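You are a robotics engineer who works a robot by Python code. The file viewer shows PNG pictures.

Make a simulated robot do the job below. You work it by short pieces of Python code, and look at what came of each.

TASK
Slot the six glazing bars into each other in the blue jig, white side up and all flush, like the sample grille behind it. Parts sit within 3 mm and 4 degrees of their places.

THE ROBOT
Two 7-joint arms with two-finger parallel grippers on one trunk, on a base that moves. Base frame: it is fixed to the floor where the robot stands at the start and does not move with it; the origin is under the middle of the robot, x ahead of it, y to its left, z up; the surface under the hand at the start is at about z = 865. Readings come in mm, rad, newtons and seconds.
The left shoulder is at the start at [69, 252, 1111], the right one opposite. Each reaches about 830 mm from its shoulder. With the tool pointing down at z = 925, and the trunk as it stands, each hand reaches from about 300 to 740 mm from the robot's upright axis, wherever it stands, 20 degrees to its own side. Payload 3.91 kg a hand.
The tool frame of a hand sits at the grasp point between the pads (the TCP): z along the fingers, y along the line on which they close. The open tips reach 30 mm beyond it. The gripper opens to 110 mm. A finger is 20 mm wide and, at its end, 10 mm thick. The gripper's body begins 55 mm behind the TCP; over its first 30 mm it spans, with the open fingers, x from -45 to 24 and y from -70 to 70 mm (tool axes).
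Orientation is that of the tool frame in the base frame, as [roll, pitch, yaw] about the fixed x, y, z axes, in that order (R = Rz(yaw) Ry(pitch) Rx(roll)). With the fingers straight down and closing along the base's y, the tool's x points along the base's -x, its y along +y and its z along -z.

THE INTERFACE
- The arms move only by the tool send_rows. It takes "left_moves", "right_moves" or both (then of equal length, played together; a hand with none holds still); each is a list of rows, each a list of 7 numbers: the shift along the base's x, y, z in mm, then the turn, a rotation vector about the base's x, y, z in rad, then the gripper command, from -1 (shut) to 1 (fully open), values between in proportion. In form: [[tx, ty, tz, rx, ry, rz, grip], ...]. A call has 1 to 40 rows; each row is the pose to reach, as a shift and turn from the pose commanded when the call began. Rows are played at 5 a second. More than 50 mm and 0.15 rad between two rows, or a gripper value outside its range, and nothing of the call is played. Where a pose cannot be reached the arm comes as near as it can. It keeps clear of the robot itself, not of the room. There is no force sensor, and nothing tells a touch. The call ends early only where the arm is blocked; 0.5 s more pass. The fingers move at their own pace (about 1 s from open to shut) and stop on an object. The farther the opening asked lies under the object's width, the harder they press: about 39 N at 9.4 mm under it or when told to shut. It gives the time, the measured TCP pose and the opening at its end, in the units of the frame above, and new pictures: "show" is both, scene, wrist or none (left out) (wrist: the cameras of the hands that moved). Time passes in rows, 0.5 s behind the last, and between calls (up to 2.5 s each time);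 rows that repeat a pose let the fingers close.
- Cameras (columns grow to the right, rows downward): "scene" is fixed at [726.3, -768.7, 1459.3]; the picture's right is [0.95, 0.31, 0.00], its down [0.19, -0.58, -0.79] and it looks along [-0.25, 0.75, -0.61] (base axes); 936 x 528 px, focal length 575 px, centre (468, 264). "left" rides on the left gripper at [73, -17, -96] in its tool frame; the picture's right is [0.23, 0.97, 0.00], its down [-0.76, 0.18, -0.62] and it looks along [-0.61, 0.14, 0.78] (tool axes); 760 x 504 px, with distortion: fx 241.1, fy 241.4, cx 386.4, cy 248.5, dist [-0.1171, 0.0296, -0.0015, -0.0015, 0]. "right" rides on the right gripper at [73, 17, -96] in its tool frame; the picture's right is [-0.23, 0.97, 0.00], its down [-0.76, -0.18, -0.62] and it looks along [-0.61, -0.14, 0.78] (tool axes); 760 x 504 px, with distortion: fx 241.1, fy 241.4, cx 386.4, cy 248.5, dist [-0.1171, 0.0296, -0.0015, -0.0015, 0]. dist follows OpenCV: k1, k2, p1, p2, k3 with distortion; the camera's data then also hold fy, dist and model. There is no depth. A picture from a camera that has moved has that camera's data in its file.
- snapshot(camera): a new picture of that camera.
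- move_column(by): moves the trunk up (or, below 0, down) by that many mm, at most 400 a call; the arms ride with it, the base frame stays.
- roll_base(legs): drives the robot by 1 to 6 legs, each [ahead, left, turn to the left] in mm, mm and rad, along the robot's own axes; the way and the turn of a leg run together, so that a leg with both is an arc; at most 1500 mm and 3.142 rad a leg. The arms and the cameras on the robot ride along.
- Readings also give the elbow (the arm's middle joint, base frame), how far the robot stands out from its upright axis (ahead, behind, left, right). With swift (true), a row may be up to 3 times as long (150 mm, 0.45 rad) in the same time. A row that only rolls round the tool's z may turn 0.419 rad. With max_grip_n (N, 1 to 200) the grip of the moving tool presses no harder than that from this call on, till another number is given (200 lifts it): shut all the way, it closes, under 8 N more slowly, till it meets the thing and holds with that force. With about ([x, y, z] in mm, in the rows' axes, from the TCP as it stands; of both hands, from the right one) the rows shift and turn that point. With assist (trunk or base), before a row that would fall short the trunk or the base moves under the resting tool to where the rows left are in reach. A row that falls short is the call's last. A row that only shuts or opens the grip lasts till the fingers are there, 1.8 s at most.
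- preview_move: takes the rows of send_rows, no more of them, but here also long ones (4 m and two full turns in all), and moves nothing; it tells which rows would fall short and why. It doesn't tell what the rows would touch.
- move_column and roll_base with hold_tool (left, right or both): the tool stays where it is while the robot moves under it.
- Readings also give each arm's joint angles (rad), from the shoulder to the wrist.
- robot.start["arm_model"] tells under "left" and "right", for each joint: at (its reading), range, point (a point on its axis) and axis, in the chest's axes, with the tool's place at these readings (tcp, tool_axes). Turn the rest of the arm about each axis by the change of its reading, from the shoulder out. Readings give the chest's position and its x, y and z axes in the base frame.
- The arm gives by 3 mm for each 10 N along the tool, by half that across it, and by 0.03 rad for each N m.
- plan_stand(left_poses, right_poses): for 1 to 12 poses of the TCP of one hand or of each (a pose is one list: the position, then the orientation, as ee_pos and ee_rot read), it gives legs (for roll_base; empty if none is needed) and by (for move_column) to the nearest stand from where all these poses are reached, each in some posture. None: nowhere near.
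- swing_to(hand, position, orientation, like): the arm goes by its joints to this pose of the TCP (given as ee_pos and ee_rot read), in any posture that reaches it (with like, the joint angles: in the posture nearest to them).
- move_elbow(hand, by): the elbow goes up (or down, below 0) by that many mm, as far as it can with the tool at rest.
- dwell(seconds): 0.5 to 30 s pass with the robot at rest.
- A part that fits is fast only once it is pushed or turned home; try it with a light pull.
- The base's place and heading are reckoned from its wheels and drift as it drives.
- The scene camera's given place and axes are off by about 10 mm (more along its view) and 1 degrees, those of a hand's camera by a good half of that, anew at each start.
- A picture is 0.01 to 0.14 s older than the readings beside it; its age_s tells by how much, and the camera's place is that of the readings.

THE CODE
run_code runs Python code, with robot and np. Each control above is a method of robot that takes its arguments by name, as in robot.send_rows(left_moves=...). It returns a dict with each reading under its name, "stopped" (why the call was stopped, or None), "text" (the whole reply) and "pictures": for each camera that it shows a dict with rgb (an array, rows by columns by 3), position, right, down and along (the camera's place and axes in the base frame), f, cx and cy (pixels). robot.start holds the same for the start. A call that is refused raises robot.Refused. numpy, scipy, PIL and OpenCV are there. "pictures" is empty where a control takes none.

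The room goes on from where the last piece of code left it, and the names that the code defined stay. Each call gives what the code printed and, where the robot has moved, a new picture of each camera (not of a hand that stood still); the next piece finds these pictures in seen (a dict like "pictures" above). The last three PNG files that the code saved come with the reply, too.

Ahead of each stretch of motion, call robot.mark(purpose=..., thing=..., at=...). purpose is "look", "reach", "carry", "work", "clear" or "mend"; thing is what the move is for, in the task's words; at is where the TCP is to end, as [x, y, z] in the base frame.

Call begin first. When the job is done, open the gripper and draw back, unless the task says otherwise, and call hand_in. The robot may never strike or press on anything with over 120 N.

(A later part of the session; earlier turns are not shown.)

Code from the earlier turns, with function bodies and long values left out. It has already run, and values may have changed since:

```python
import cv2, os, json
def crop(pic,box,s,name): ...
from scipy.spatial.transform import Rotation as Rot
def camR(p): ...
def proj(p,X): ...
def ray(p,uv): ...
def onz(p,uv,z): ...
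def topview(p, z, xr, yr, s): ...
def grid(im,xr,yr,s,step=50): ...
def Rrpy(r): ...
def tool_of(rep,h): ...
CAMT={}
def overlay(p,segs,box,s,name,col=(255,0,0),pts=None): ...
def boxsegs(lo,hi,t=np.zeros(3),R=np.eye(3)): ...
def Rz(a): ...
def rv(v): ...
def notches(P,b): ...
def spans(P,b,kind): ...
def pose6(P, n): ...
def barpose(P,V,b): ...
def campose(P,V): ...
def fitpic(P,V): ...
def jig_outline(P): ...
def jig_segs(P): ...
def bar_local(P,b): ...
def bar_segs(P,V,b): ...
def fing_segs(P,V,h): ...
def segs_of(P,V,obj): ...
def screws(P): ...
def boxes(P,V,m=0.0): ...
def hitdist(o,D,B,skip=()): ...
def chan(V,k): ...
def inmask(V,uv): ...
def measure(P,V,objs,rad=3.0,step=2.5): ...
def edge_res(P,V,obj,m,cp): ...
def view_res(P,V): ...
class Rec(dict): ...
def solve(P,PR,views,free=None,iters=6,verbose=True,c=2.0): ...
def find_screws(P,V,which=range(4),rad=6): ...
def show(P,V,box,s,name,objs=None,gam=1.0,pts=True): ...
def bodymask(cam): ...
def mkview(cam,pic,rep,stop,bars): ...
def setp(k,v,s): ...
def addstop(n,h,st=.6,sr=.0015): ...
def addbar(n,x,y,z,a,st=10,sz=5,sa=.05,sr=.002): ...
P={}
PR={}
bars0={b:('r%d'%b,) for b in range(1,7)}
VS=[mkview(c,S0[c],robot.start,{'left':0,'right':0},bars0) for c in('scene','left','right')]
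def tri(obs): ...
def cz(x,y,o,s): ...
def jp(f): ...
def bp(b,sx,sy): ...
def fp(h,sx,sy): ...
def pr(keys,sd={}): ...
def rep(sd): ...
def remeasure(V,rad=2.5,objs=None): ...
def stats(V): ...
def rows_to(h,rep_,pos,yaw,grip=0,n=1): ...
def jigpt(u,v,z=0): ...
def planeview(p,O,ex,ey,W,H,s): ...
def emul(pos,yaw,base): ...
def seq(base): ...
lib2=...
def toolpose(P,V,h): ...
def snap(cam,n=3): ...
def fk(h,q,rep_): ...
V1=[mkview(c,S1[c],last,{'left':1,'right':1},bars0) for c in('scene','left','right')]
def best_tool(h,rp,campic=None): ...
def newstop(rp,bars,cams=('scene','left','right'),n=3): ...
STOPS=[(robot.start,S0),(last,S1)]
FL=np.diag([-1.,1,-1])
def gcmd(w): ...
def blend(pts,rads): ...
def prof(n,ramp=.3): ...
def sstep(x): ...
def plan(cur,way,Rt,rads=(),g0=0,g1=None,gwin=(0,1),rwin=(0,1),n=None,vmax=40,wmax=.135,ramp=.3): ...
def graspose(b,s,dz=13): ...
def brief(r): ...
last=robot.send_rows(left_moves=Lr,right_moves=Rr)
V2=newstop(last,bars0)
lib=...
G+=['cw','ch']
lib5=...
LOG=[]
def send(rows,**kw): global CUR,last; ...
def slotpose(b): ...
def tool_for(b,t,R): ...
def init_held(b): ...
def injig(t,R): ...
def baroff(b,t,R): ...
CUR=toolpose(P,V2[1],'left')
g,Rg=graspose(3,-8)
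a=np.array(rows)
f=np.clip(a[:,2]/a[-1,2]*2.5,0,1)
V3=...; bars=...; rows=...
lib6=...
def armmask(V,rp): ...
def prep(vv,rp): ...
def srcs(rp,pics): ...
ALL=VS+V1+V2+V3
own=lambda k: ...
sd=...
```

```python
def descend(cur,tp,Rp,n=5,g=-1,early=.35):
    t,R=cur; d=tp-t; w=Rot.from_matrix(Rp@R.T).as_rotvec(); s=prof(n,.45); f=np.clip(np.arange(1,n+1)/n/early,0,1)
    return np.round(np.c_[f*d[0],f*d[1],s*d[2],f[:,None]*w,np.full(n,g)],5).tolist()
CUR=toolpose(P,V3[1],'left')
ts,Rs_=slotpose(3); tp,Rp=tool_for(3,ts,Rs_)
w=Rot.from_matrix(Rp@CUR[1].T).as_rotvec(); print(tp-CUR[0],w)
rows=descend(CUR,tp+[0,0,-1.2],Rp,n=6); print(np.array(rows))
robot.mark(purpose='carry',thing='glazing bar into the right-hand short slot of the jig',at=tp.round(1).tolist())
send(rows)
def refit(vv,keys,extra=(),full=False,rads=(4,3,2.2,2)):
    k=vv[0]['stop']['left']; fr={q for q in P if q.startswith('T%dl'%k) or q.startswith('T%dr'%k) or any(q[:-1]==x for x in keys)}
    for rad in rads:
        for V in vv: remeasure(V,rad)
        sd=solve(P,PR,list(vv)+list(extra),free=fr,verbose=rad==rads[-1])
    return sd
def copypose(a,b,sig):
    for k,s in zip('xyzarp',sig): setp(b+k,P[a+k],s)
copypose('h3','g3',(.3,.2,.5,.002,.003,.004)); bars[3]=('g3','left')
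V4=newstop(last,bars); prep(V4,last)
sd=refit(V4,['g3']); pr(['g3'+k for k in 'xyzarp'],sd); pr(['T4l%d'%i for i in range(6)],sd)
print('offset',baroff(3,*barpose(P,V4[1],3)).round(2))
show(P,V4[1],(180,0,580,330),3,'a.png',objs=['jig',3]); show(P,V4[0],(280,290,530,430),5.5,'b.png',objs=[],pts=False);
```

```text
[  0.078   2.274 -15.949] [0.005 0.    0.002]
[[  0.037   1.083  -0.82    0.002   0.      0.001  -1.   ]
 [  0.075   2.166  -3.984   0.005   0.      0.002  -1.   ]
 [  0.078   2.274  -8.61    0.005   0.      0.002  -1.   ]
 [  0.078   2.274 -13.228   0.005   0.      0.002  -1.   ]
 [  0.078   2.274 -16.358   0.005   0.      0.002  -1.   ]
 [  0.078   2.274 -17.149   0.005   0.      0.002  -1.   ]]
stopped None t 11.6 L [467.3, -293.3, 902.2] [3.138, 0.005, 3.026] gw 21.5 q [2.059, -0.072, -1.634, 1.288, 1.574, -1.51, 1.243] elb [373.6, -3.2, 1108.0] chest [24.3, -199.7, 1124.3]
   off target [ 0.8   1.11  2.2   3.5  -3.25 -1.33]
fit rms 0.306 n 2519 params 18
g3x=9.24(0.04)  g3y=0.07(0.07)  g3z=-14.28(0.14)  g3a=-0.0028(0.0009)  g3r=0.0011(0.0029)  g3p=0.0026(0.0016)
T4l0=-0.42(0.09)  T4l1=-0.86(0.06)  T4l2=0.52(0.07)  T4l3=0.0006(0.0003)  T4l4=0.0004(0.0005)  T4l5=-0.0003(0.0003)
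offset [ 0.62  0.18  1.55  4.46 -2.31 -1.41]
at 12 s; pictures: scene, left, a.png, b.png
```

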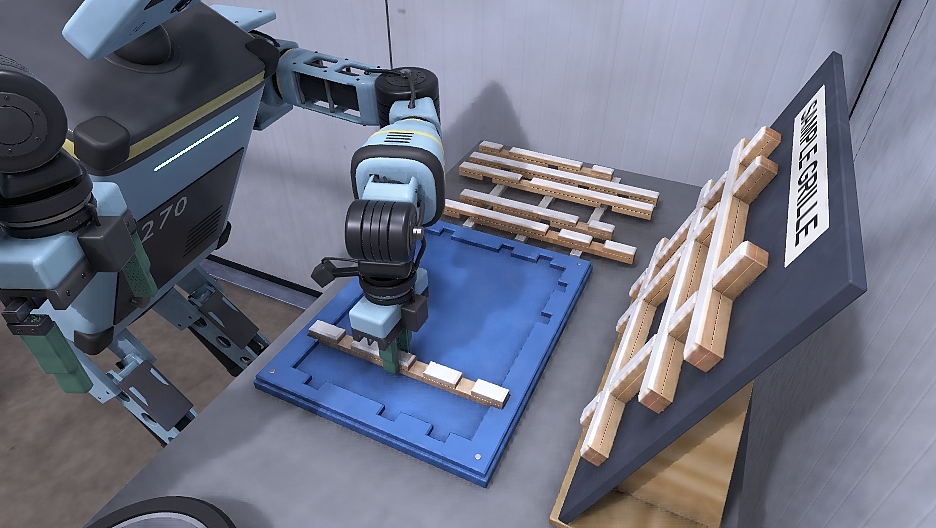

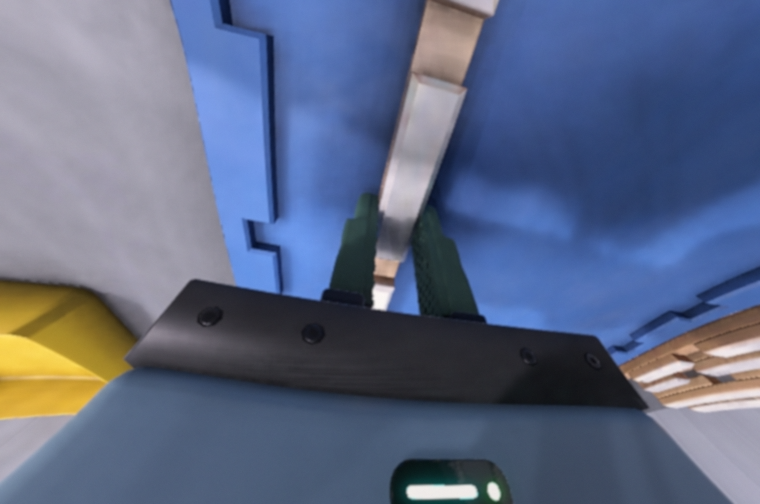

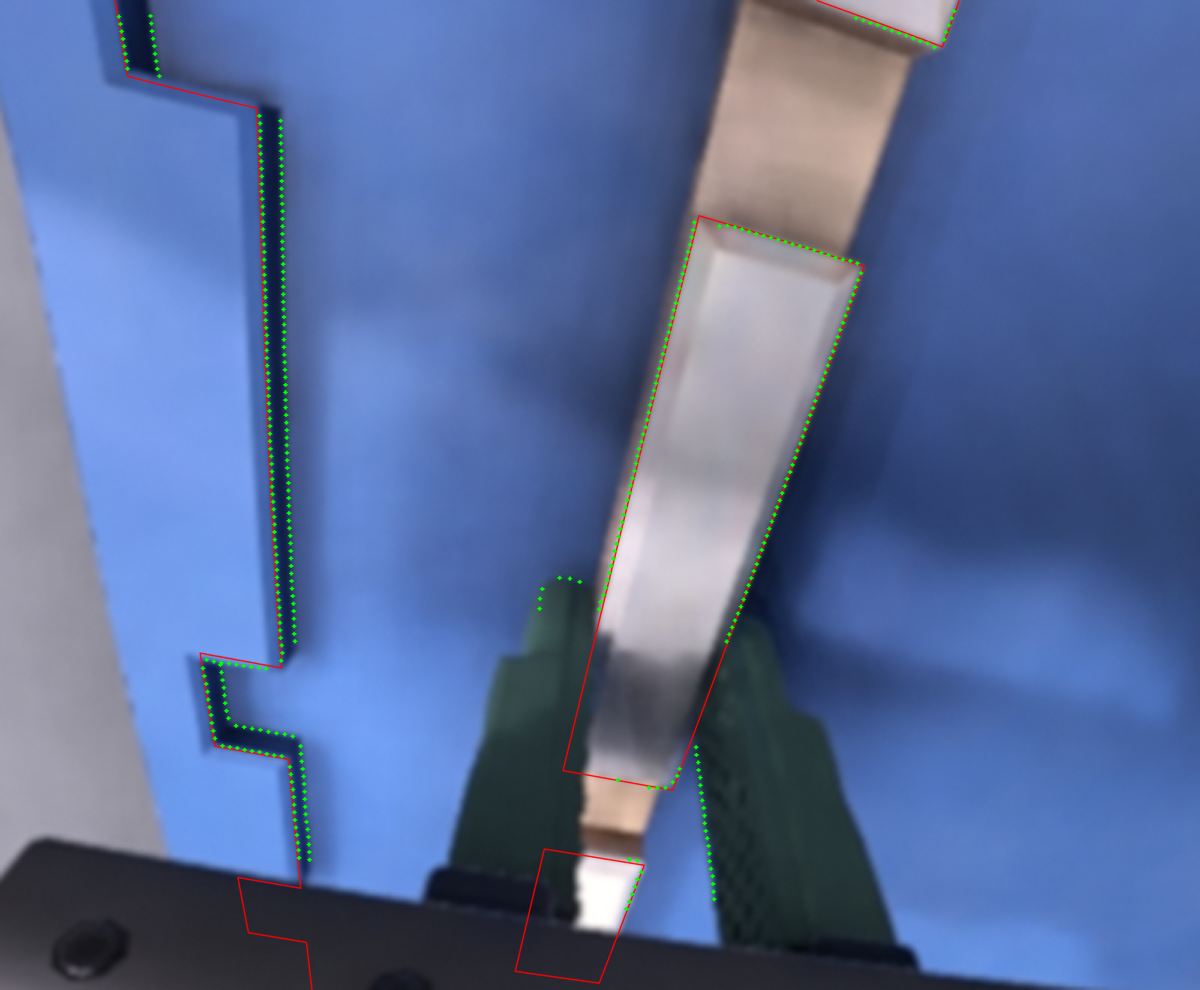

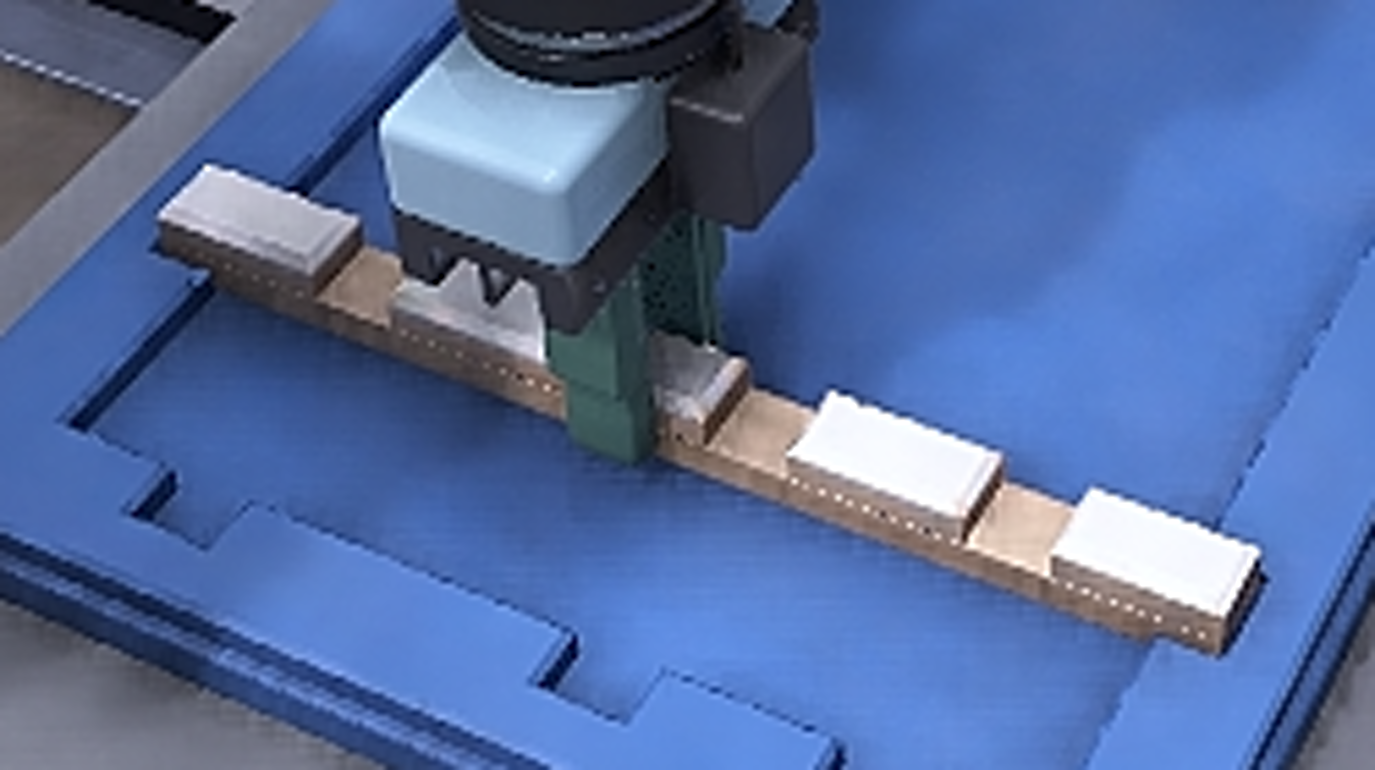

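```python
lib7=r'''
def send(rows,**kw):
    global last,CUR,NOM
    t,R=NOM; rr=np.array(rows[-1]); NOM=(t+rr[:3],rv(rr[3:6])@R)
    last=robot.send_rows(left_moves=rows,**kw); brief(last); CUR=best_tool('left',last)
    e=np.r_[CUR[0]-NOM[0],Rot.from_matrix(CUR[1]@NOM[1].T).as_rotvec()*1000]; print('   actual-nominal',e.round(2)); LOG.append((NOM,CUR,last)); return last
def release(b,w=33):
    d=max(0,CUR[0][2]-NOM[0][2]-.8)
    robot.mark(purpose='clear',thing='glazing bar',at=(CUR[0]+[0,0,45]).round(1).tolist())
    rows=([[0,0,d,0,0,0,-1]] if d>.8 else [])+[[0,0,d if d>.8 else 0,0,0,0,gcmd(w)]]
    send(rows)
def fetch(b,s,name,rwin=(.15,.8),zt=962,w=33):
    g,Rg=graspose(b,s)
    rows=plan(NOM,[np.r_[NOM[0][:2],zt],np.r_[g[:2],zt],g],Rg,rads=[(28,80),(80,26)],g0=gcmd(w),rwin=rwin,vmax=45,ramp=.3)
    rows.append(rows[-1][:6]+[-1]); pv=robot.preview_move(left_moves=rows)['text']
    if 'every row' not in pv: raise Exception(pv)
    robot.mark(purpose='reach',thing=name,at=g.round(1).tolist()); send(rows); init_held(b)
    assert 18<last['left_gripper_width']<24 and not last['stopped']
def carry(b,name,hover,rwin=(.15,.8),zt=962,via=None,off=(0,0,0),dry=False):
    ts,Rs_=slotpose(b); Rj=pose6(P,'j')[1]; tp,Rp=tool_for(b,ts+Rj@[off[0],off[1],DZ],Rz(off[2])@Rs_); hv=tp+[0,0,hover]
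    way=[np.r_[NOM[0][:2],zt]]+([np.r_[via,zt]] if via is not None else [])+[np.r_[hv[:2],zt],hv]
    rads=[(30,70)]+([(90,90)] if via is not None else [])+[(80,max(5,zt-hv[2]-12))]
    rows=plan(NOM,way,Rp,rads=rads,g0=-1,rwin=rwin,vmax=45,ramp=.28)
    pv=robot.preview_move(left_moves=rows)['text']
    if dry: return rows,pv
    if 'every row' not in pv: raise Exception(pv)
    robot.mark(purpose='carry',thing=name,at=tp.round(1).tolist()); send(rows)
def sweep(b,rows):
    th,Rh=pose6(P,'h%d'%b); L=notches(P,b)[0]/2
    for r in rows:
        t=NOM[0]+r[:3]; R=rv(r[3:6])@NOM[1]@FL; print((t+R@(th+[L,0,-21])).round(0),(t+R@(th+[-L,0,-21])).round(0))
def setplaced(b,V):
    t,R=barpose(P,V,b); addbar('p%d'%b,t[0],t[1],t[2],np.arctan2(R[1,0],R[0,0]),st=1.5,sz=1.5,sa=.01,sr=.003); bars[b]=('p%d'%b,)
'''
exec(lib7); open('lib7.py','w').write(lib7)
DZ=1.3
CUR=toolpose(P,V4[1],'left'); NOM=(CUR[0]-[.1,0,3.6],rv([-.0028,.0028,0])@CUR[1])
release(3); setplaced(3,V4[1])
fetch(1,0,'long glazing bar with two notches on top')
rows,pv=carry(1,'',30,rwin=(.12,.85),zt=958,dry=True); print(pv); sweep(1,rows)
```

```text
stopped None t 12.3 L [467.3, -293.3, 902.2] [3.138, 0.005, 3.026] gw 33.5 q [2.061, -0.07, -1.634, 1.293, 1.573, -1.51, 1.246] elb [372.2, -0.9, 1110.9] chest [24.8, -199.9, 1124.2]
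   actual-nominal [ 0.41  1.11  0.51  3.09 -3.13  0.1 ]
stopped None t 16.1 L [550.2, 80.5, 896.3] [3.139, 0.002, 3.022] gw 21.5 q [2.028, 0.771, -1.606, 1.504, 1.546, -1.508, 0.614] elb [303.5, 264.1, 1106.9] chest [24.7, -199.3, 1127.8]
   actual-nominal [ 0.56  2.38 -0.5   2.11 -1.74  0.1 ]
   bar in hand before closing [ -0.29  -2.46 -12.49] [-0.002  0.002 -0.   ]
every row is in reach
[748.  54. 864.] [350. 102. 864.]
[748.  54. 867.] [350. 102. 867.]
[748.  54. 873.] [350. 102. 873.]
[748.  54. 882.] [350. 102. 882.]
[748.  54. 893.] [350. 102. 893.]
[747.  54. 907.] [349.  95. 907.]
[747.  55. 916.] [347.  70. 916.]
[745.  57. 921.] [345.  38. 921.]
[741.  61. 924.] [345.   2. 923.]
[734.  68. 924.] [347. -36. 924.]
[724.  75. 925.] [353. -75. 924.]
[710.  82. 925.] [ 362. -115.  924.]
[694.  88. 925.] [ 374. -153.  924.]
[674.  92. 925.] [ 389. -189.  924.]
[653.  94. 925.] [ 406. -222.  924.]
[630.  92. 925.] [ 425. -252.  924.]
[607.  87. 925.] [ 443. -279.  924.]
[586.  78. 925.] [ 461. -302.  924.]
[566.  67. 924.] [ 476. -323.  924.]
[549.  54. 923.] [ 489. -342.  923.]
[540.  40. 922.] [ 493. -358.  921.]
[538.  26. 919.] [ 492. -371.  918.]
[537.  16. 913.] [ 490. -381.  913.]
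[537.  14. 905.] [ 490. -383.  905.]
[537.  14. 900.] [ 490. -383.  899.]
[537.  14. 897.] [ 490. -383.  897.]
[537.  14. 897.] [ 490. -383.  896.]
at 16 s; pictures: scene, left
```

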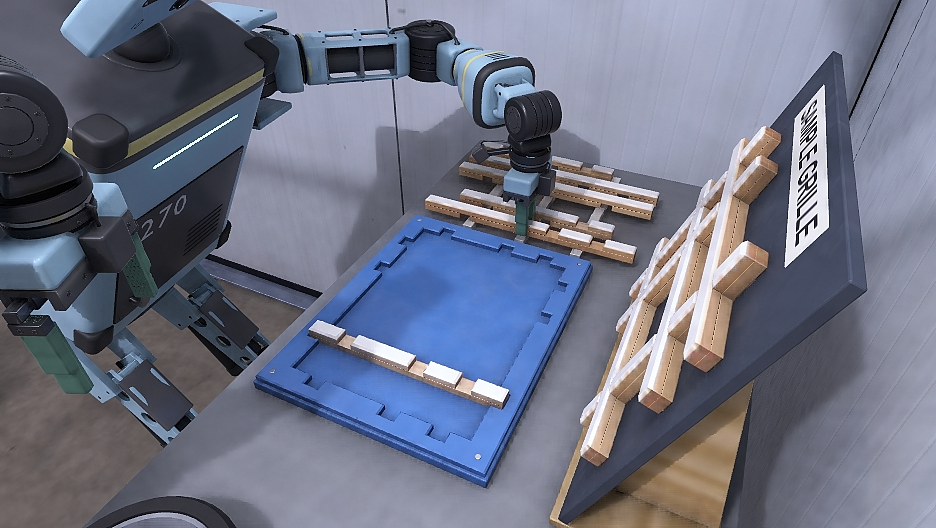

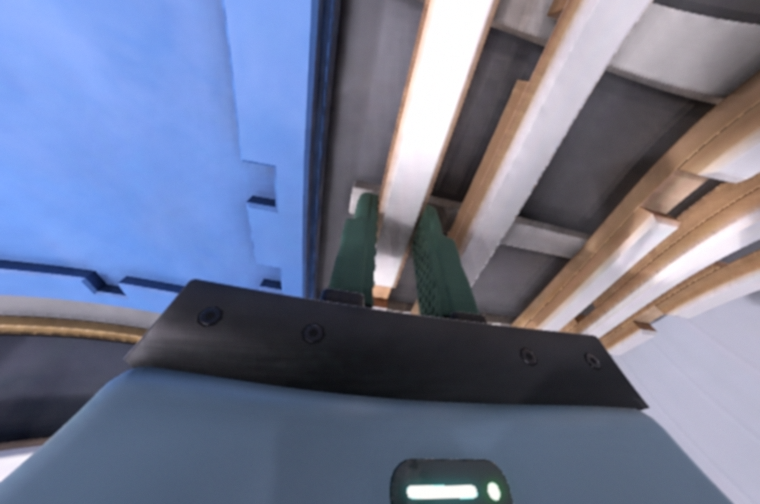

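```python
lib8=r'''
def plan(cur,way,Rt,rads=(),g0=0,g1=None,gwin=(0,1),rwin=(0,1),n=None,vmax=45,wmax=.14,ramp=.28):
    t,R=cur; pts,L=blend([t]+list(way),rads); w=Rot.from_matrix(Rt@R.T).as_rotvec(); g1=g0 if g1 is None else g1
    sd_=np.linspace(0,1,600); fr=lambda s:sstep((s-rwin[0])/(rwin[1]-rwin[0]))
    cost=np.r_[0,np.cumsum(((np.diff(sd_)*L[-1]/vmax)**4+(np.diff(fr(sd_))*np.linalg.norm(w)/wmax)**4)**.25)]
    for m in ([n] if n else range(2,41)):
        s=np.interp(prof(m,ramp)*cost[-1],cost,sd_); X=np.stack([np.interp(s*L[-1],L,pts[:,k]) for k in range(3)],1)-t
        W=fr(s)[:,None]*w; g=g0+(g1-g0)*np.clip((s-gwin[0])/(gwin[1]-gwin[0]),0,1)
        rows=np.c_[X,W,g]; d=np.diff(np.vstack([np.zeros(7),rows]),axis=0)
        if np.linalg.norm(d[:,:3],axis=1).max()<=vmax*1.05 and np.linalg.norm(d[:,3:6],axis=1).max()<=wmax*1.05: break
    return np.round(rows,5).tolist()
'''
exec(lib8); open('lib8.py','w').write(lib8)
bars[1]=('h1','left')
V5=newstop(last,bars); prep(V5,last)
sd=refit(V5,['h1','p3'])
ALL=VS+V1+V2+V3+V4+V5
sd=solve(P,PR,ALL); rep(sd)
pr(['h1'+k for k in 'xyzarp'],sd); pr(['p3'+k for k in 'xyzarp'],sd); pr(['T5l%d'%i for i in range(6)],sd)
print('offset 3',baroff(3,*barpose(P,V5[1],3)).round(2),' held before',baroff(3,*barpose(P,V4[1],3)).round(2))
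for V in V5: stats(V)
rows,pv=carry(1,'',28,rwin=(.12,.85),zt=955,dry=True); print(pv,len(rows))
show(P,V5[1],(0,0,760,400),1.8,'a.png'); show(P,V5[0],(280,290,530,430),5.5,'b.png');
```

```text
fit rms 0.3 n 3079 params 24
fit rms 0.304 n 21051 params 203
jx=488.59(0.20)  jy=-181.46(0.15)  jz=873.58(0.31)  ja=-0.1176(0.0005)  dj=7.44(0.11)  a=134.92(0.07)  b=184.88(0.06)  slS=302.88(0.19)  slL=402.89(0.14)  ws=24.49(0.10)  L1=-90.06(0.06)  L2=24.95(0.05)  L3=95.06(0.06)  S1=135.21(0.08)  S2=55.13(0.06)  S3=-115.08(0.08)  sa=151.90(0.07)  sb=201.92(0.08)  w=22.09(0.06)  h=19.84(0.12)  wn=22.71(0.06)  lenS=300.24(0.16)  lenL=400.36(0.20)  fg=1.14(0.12)  fx=9.67(0.10)  fz=29.65(0.25)  ft=9.47(0.20)  cw=2.93(0.10)  ch=3.23(0.08)
cscene0=2.37(0.46)  cscene1=-3.93(0.28)  cscene2=7.26(0.49)  cscene3=-0.0042(0.0004)  cscene4=-0.0036(0.0003)  cscene5=0.0071(0.0005)
cleft0=-3.80(0.14)  cleft1=-3.58(0.09)  cleft2=3.28(0.28)  cleft3=0.0050(0.0005)  cleft4=-0.0053(0.0006)  cleft5=0.0031(0.0006)
cright0=6.38(0.14)  cright1=2.76(0.10)  cright2=-1.00(0.31)  cright3=0.0078(0.0005)  cright4=0.0009(0.0006)  cright5=-0.0027(0.0006)
bsjt=-0.24(0.09)  bsjb=0.40(0.10)  bsjh=-0.06(0.09)  bsf=0.00(0.00)  bswf=-0.07(0.09)  bswh=0.16(0.08)  bswb=-0.01(0.10)
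bljt=-0.38(0.10)  bljb=0.47(0.12)  bljh=-0.39(0.12)  blf=0.05(0.23)  blwf=-0.28(0.07)  blwh=0.33(0.05)  blwb=-0.33(0.09)
brjt=-0.27(0.07)  brjb=0.62(0.09)  brjh=0.10(0.08)  brf=0.11(0.22)  brwf=-0.11(0.08)  brwh=-0.16(0.06)  brwb=0.00(0.09)
h1x=-0.29(0.27)  h1y=0.13(0.16)  h1z=-12.94(0.30)  h1a=0.0003(0.0022)  h1r=-0.0002(0.0057)  h1p=0.0009(0.0018)
p3x=475.53(0.26)  p3y=-294.96(0.35)  p3z=886.76(0.47)  p3a=-0.1176(0.0019)  p3r=0.0013(0.0029)  p3p=0.0006(0.0020)
T5l0=-0.20(0.20)  T5l1=-0.18(0.18)  T5l2=0.58(0.16)  T5l3=-0.0009(0.0005)  T5l4=0.0010(0.0007)  T5l5=0.0011(0.0005)
offset 3 [ 0.34  0.83  0.78  1.33  0.64 -0.04]  held before [ 0.62  0.17  1.6   4.45 -2.17 -1.3 ]
scene jig:jb n128 0.04±0.36,jh n149 0.12±0.32,jt n128 -0.03±0.09 | 1:wb n69 -0.03±0.30,wf n69 -0.04±0.13,wh n65 0.01±0.12 | 2:wf n35 -0.00±0.09,wh n30 0.02±0.12 | 3:wb n71 0.18±0.40,wf n74 -0.14±0.12,wh n73 0.02±0.18 | 4:wb n31 -0.02±0.19,wf n37 0.04±0.08,wh n35 -0.06±0.09 | 5:wf n36 -0.11±0.11,wh n35 -0.06±0.09 | 6:wf n12 0.17±0.08,wh n10 0.11±0.18
left jig:jb n81 -0.06±0.30,jh n131 -0.03±0.68,jt n78 -0.08±0.14 | 1:wf n83 0.37±0.15,wh n81 -0.00±0.24 | 2:wb n61 0.07±0.16,wf n106 0.54±0.60,wh n132 -0.31±0.57 | 4:wb n122 -0.29±0.62,wf n100 -0.03±0.27,wh n73 0.03±0.12 | 5:wb n22 -0.68±0.16,wf n80 -0.11±0.13,wh n71 -0.17±0.07 | 6:wf n58 0.67±0.33,wh n24 0.02±0.25 | left:f n26 0.01±0.50
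right jig:jb n50 -0.23±0.26,jh n94 0.13±0.48,jt n52 -0.15±0.17 | 1:wb n41 -0.11±0.18,wf n55 0.06±0.10,wh n52 -0.08±0.13 | 2:wf n42 -0.28±0.12,wh n37 -0.05±0.17 | 3:wb n14 0.44±0.44,wf n28 -0.26±0.19,wh n22 -0.03±0.12 | 4:wb n36 -0.21±0.93,wf n32 0.09±0.45,wh n12 0.01±0.09 | 5:wf n5 -1.41±0.34,wh n2 -0.35±0.04 | right:f n79 0.01±0.32
every row is in reach 17
at 16 s; pictures: scene, a.png, b.png
```

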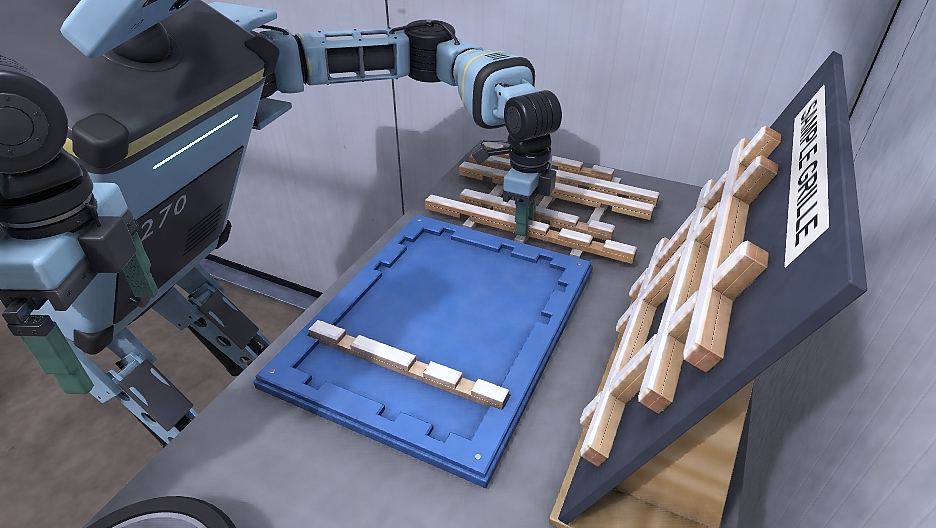

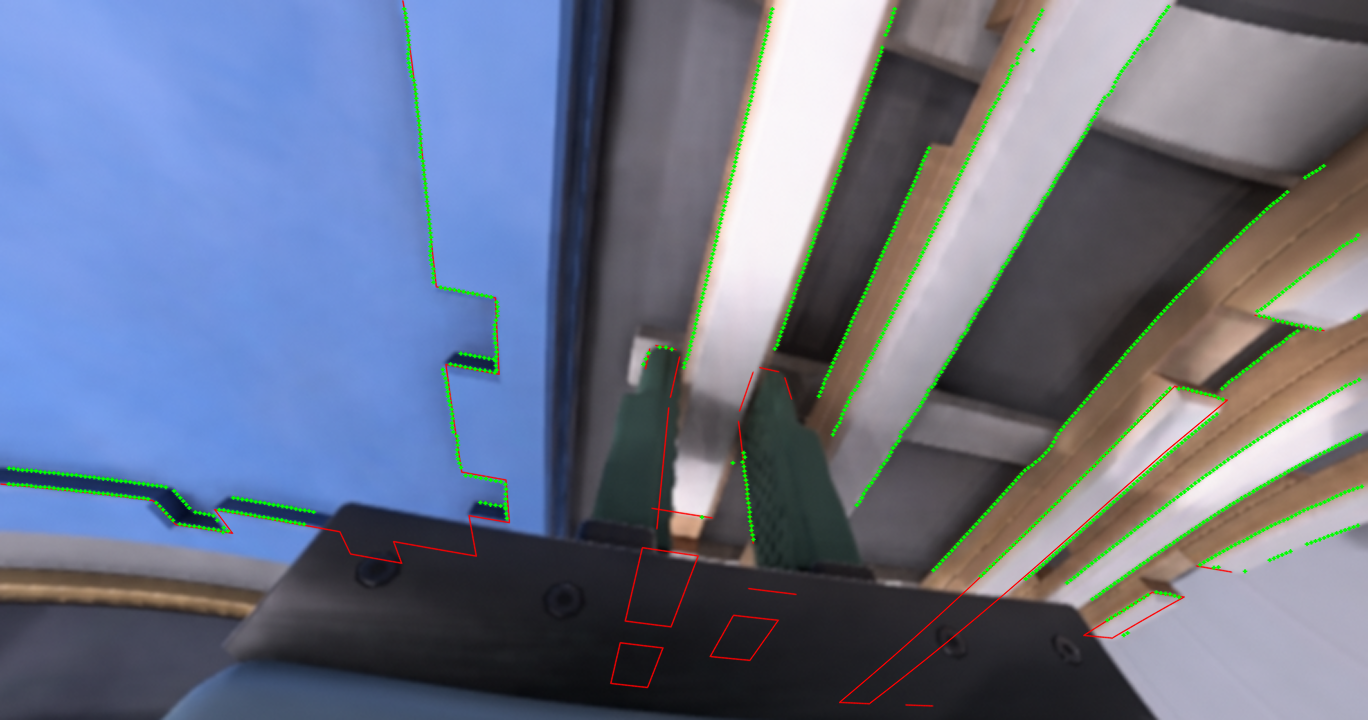

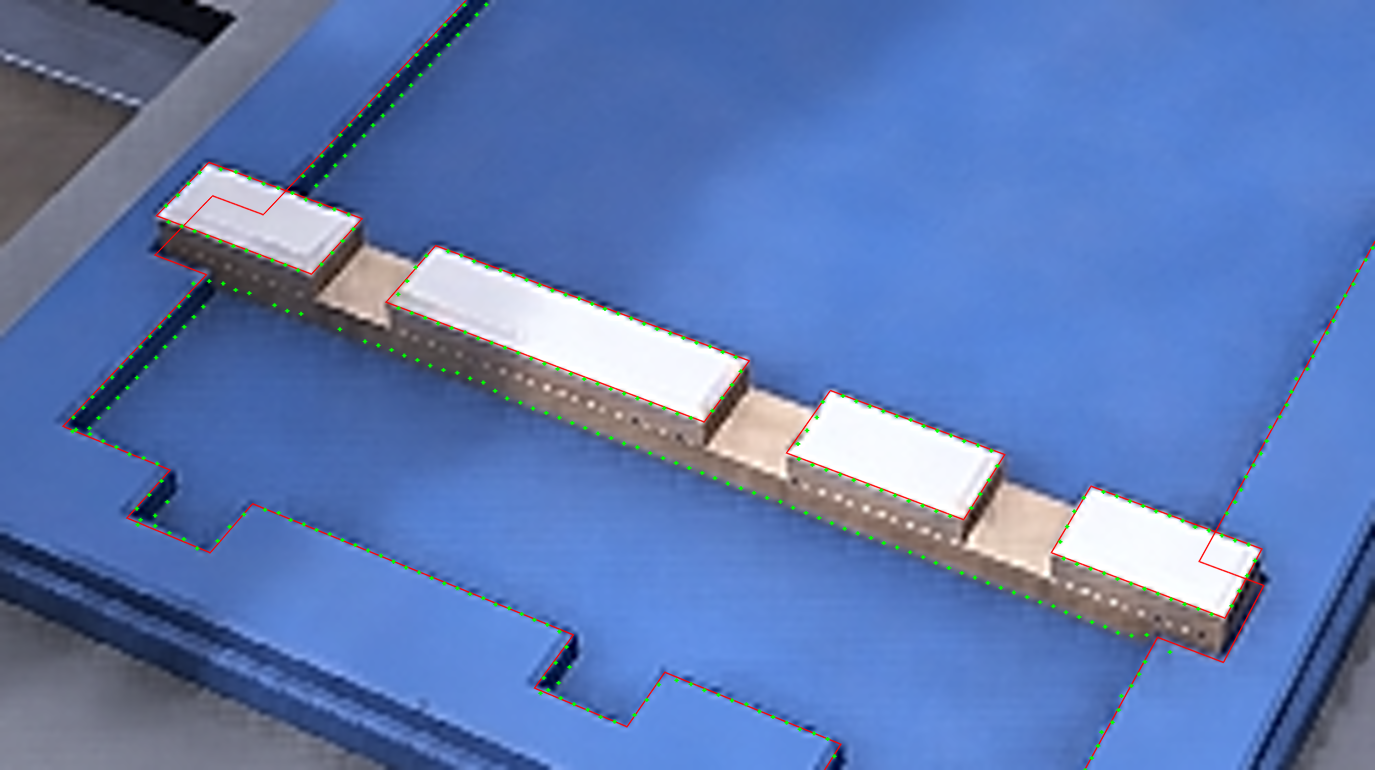

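```python
crop(V5[1]['pic'],(480,0,600,120),8,'a.png')
crop(V2[1]['pic'],(460,80,580,200),8,'b.png')
crop(V5[0]['pic'],(590,190,650,225),20,'c.png')
```

```text
at 16 s; pictures: a.png, b.png, c.png
```

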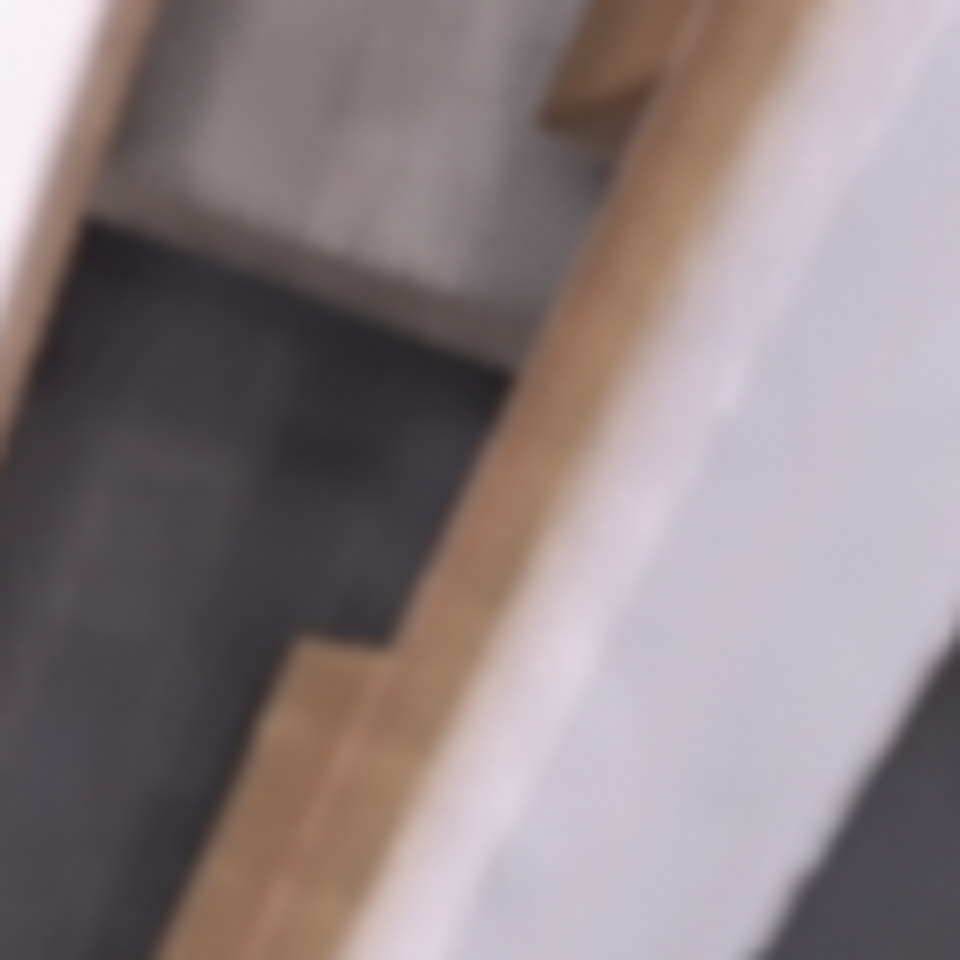

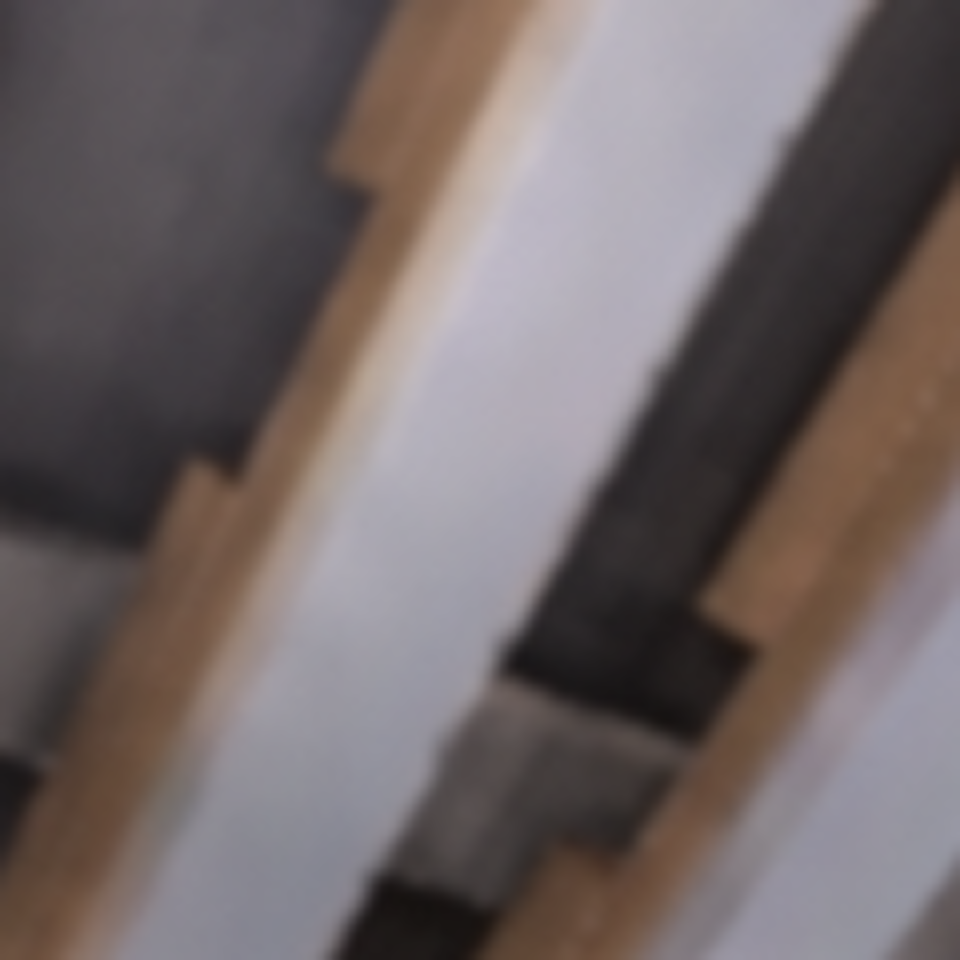

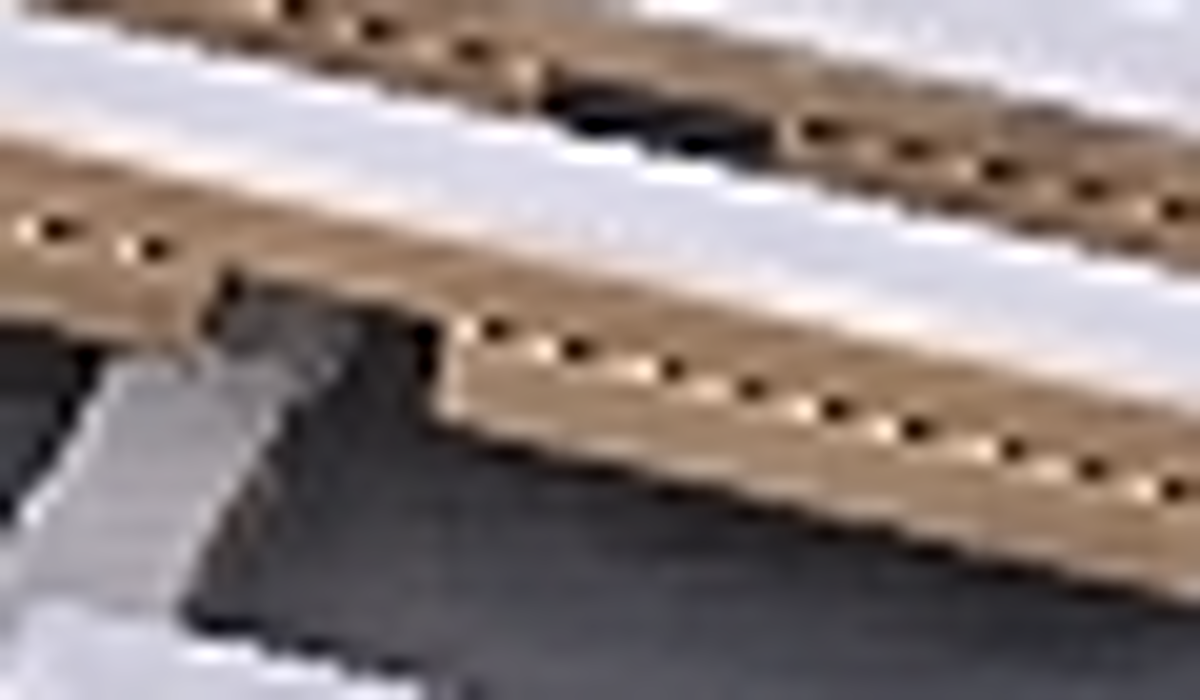

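```python
lib=open('lib.py').read()
lib=lib.replace("'R':lambda:f[...,0],","'R':lambda:f[...,0],'RB':lambda:f[...,0]-.7*f[...,2],")
lib=lib.replace('''                    if V['cam']==V['bars'][obj][-1] or inw@(o-mid)/np.linalg.norm(o-mid)>-0.2: continue
                    ins=up; ch='R'; kind='wb'
''','''                    onjig=injig(t,R)[0][1]<190
                    if inw@(o-mid)/np.linalg.norm(o-mid)>(-0.03 if onjig else -.2): continue
                    ins=inw+up; ch='RB' if onjig else 'R'; kind='wb'; thr=4
''')
lib=lib.replace('''            uv,nr,tg,sg=uv[ok],nr[ok],tg[ok],sg[ok]
''','''            uv,nr,tg,sg=uv[ok],nr[ok],tg[ok],sg[ok]; useR=np.zeros(len(uv),bool)
            if kind=='wh': useR=~np.isfinite(hitdist(o,ray(p,uv-nr*3),B)[0])
            if kind=='wb':
                k_=~np.isfinite(hitdist(o,ray(p,uv-nr*4),B)[0])
                if not k_.any(): continue
                uv,nr,tg,sg,useR=uv[k_],nr[k_],tg[k_],sg[k_],useR[k_]
''')
lib=lib.replace('''                pr=pr+map_coordinates(im,[q[...,1],q[...,0]],order=1,mode='nearest')/3
''','''                v_=map_coordinates(im,[q[...,1],q[...,0]],order=1,mode='nearest')
                if useR.any(): v_=np.where(useR[:,None],map_coordinates(chan(V,'R'),[q[...,1],q[...,0]],order=1,mode='nearest'),v_)
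                pr=pr+v_/3
''')
open('lib.py','w').write(lib); exec(lib); exec(lib2)
carry(1,'long glazing bar into the middle long slot, across the first bar',28,rwin=(.12,.85),zt=955,off=(.5,0,0))
V6=newstop(last,bars); prep(V6,last)
sd=refit(V6,[])
ALL=VS+V1+V2+V3+V4+V5+V6
for V in ALL: remeasure(V,2.2)
sd=solve(P,PR,ALL); rep(sd)
pr(['h1'+k for k in 'xyzarp'],sd); pr(['p3'+k for k in 'xyzarp'],sd); pr(['T6l%d'%i for i in range(6)],sd)
for b in(3,1): print('offset',b,baroff(b,*barpose(P,V6[1],b)).round(2))
print(' 3 held before',baroff(3,*barpose(P,V4[1],3)).round(2))
for V in V6: stats(V)
show(P,V6[1],(0,0,760,400),1.8,'a.png'); show(P,V6[0],(280,200,600,450),4.4,'b.png');
```

```text
stopped None t 19.9 L [514.0, -181.5, 927.4] [3.141, -0.003, -1.693] gw 21.5 q [2.093, 0.213, -1.611, 1.407, 1.606, -1.538, 2.642] elb [375.1, 92.0, 1124.4] chest [24.7, -199.4, 1128.2]
   actual-nominal [ 0.26  2.72 -0.35 -4.16  1.09 -4.06]
fit rms 0.298 n 2586 params 12
fit rms 0.307 n 23732 params 215
jx=488.57(0.17)  jy=-181.39(0.14)  jz=873.53(0.30)  ja=-0.1177(0.0005)  dj=7.44(0.11)  a=134.90(0.07)  b=184.90(0.06)  slS=302.95(0.17)  slL=402.93(0.14)  ws=24.46(0.10)  L1=-90.06(0.06)  L2=24.96(0.05)  L3=95.06(0.06)  S1=135.24(0.08)  S2=55.18(0.06)  S3=-115.09(0.08)  sa=151.91(0.07)  sb=201.94(0.08)  w=22.09(0.06)  h=19.73(0.12)  wn=22.71(0.06)  lenS=300.22(0.16)  lenL=400.36(0.20)  fg=1.16(0.12)  fx=9.66(0.10)  fz=29.69(0.25)  ft=9.46(0.20)  cw=2.87(0.10)  ch=3.20(0.08)
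cscene0=2.39(0.42)  cscene1=-4.00(0.26)  cscene2=7.16(0.46)  cscene3=-0.0040(0.0003)  cscene4=-0.0034(0.0003)  cscene5=0.0071(0.0005)
cleft0=-3.76(0.13)  cleft1=-3.62(0.08)  cleft2=3.22(0.27)  cleft3=0.0044(0.0004)  cleft4=-0.0052(0.0005)  cleft5=0.0032(0.0006)
cright0=6.39(0.13)  cright1=2.76(0.09)  cright2=-0.99(0.30)  cright3=0.0077(0.0004)  cright4=0.0010(0.0006)  cright5=-0.0026(0.0005)
bsjt=-0.20(0.08)  bsjb=0.36(0.10)  bsjh=-0.08(0.09)  bsf=0.00(0.00)  bswf=-0.02(0.09)  bswh=0.13(0.08)  bswb=-0.00(0.10)
bljt=-0.37(0.09)  bljb=0.44(0.12)  bljh=-0.47(0.11)  blf=0.03(0.23)  blwf=-0.25(0.07)  blwh=0.27(0.05)  blwb=-0.34(0.08)
brjt=-0.27(0.07)  brjb=0.63(0.08)  brjh=0.10(0.07)  brf=0.09(0.22)  brwf=-0.11(0.08)  brwh=-0.16(0.06)  brwb=-0.05(0.09)
h1x=-0.31(0.23)  h1y=0.15(0.11)  h1z=-12.86(0.29)  h1a=-0.0008(0.0013)  h1r=0.0003(0.0055)  h1p=0.0007(0.0012)
p3x=475.57(0.20)  p3y=-295.33(0.18)  p3z=887.09(0.33)  p3a=-0.1173(0.0010)  p3r=0.0019(0.0026)  p3p=0.0008(0.0011)
T6l0=-0.26(0.20)  T6l1=-0.20(0.20)  T6l2=0.47(0.16)  T6l3=-0.0003(0.0007)  T6l4=0.0019(0.0006)  T6l5=-0.0002(0.0005)
offset 3 [0.47 0.41 1.27 1.92 0.81 0.35]
offset 1 [ 0.19  2.21 29.38 -4.21  2.89 -5.54]
 3 held before [ 0.64  0.12  1.68  3.91 -1.9  -1.07]
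scene jig:jb n74 -0.01±0.42,jh n142 0.14±0.33,jt n74 -0.04±0.27 | 1:wb n34 0.07±0.06,wf n50 0.36±0.12,wh n38 0.01±0.13 | 2:wb n28 -0.05±0.61,wf n30 -0.03±0.08,wh n32 0.04±0.10 | 3:wb n62 0.07±0.21,wf n65 -0.09±0.09,wh n68 -0.01±0.16 | 4:wb n48 -0.04±0.33,wf n51 0.03±0.10,wh n49 -0.04±0.09 | 5:wf n58 -0.12±0.11,wh n56 -0.07±0.09 | 6:wf n33 0.14±0.16,wh n32 0.02±0.12
left jig:jb n237 0.04±0.14,jh n11 -0.68±0.24,jt n242 -0.08±0.14 | 1:wf n83 0.52±0.36,wh n95 0.11±0.19 | 3:wb n41 0.05±0.14,wf n93 -0.12±0.46,wh n16 -0.16±0.14 | left:f n24 -0.06±0.57
right jig:jb n46 -0.07±0.32,jh n90 0.04±0.46,jt n49 -0.13±0.20 | 1:wb n11 -0.27±0.15,wf n16 0.56±0.34,wh n13 0.02±0.63 | 2:wb n28 -0.16±0.75,wf n45 -0.27±0.17,wh n43 -0.09±0.28 | 3:wb n20 0.33±0.70,wf n21 -0.25±0.13,wh n18 -0.02±0.19 | 4:wb n42 -0.26±0.89,wf n37 0.09±0.36,wh n34 0.06±0.08 | 5:wf n38 -0.40±0.08,wh n36 -0.24±0.16 | 6:wf n27 0.35±0.16,wh n21 0.11±0.12 | right:f n79 0.05±0.33
at 20 s; pictures: scene, left, a.png, b.png
```

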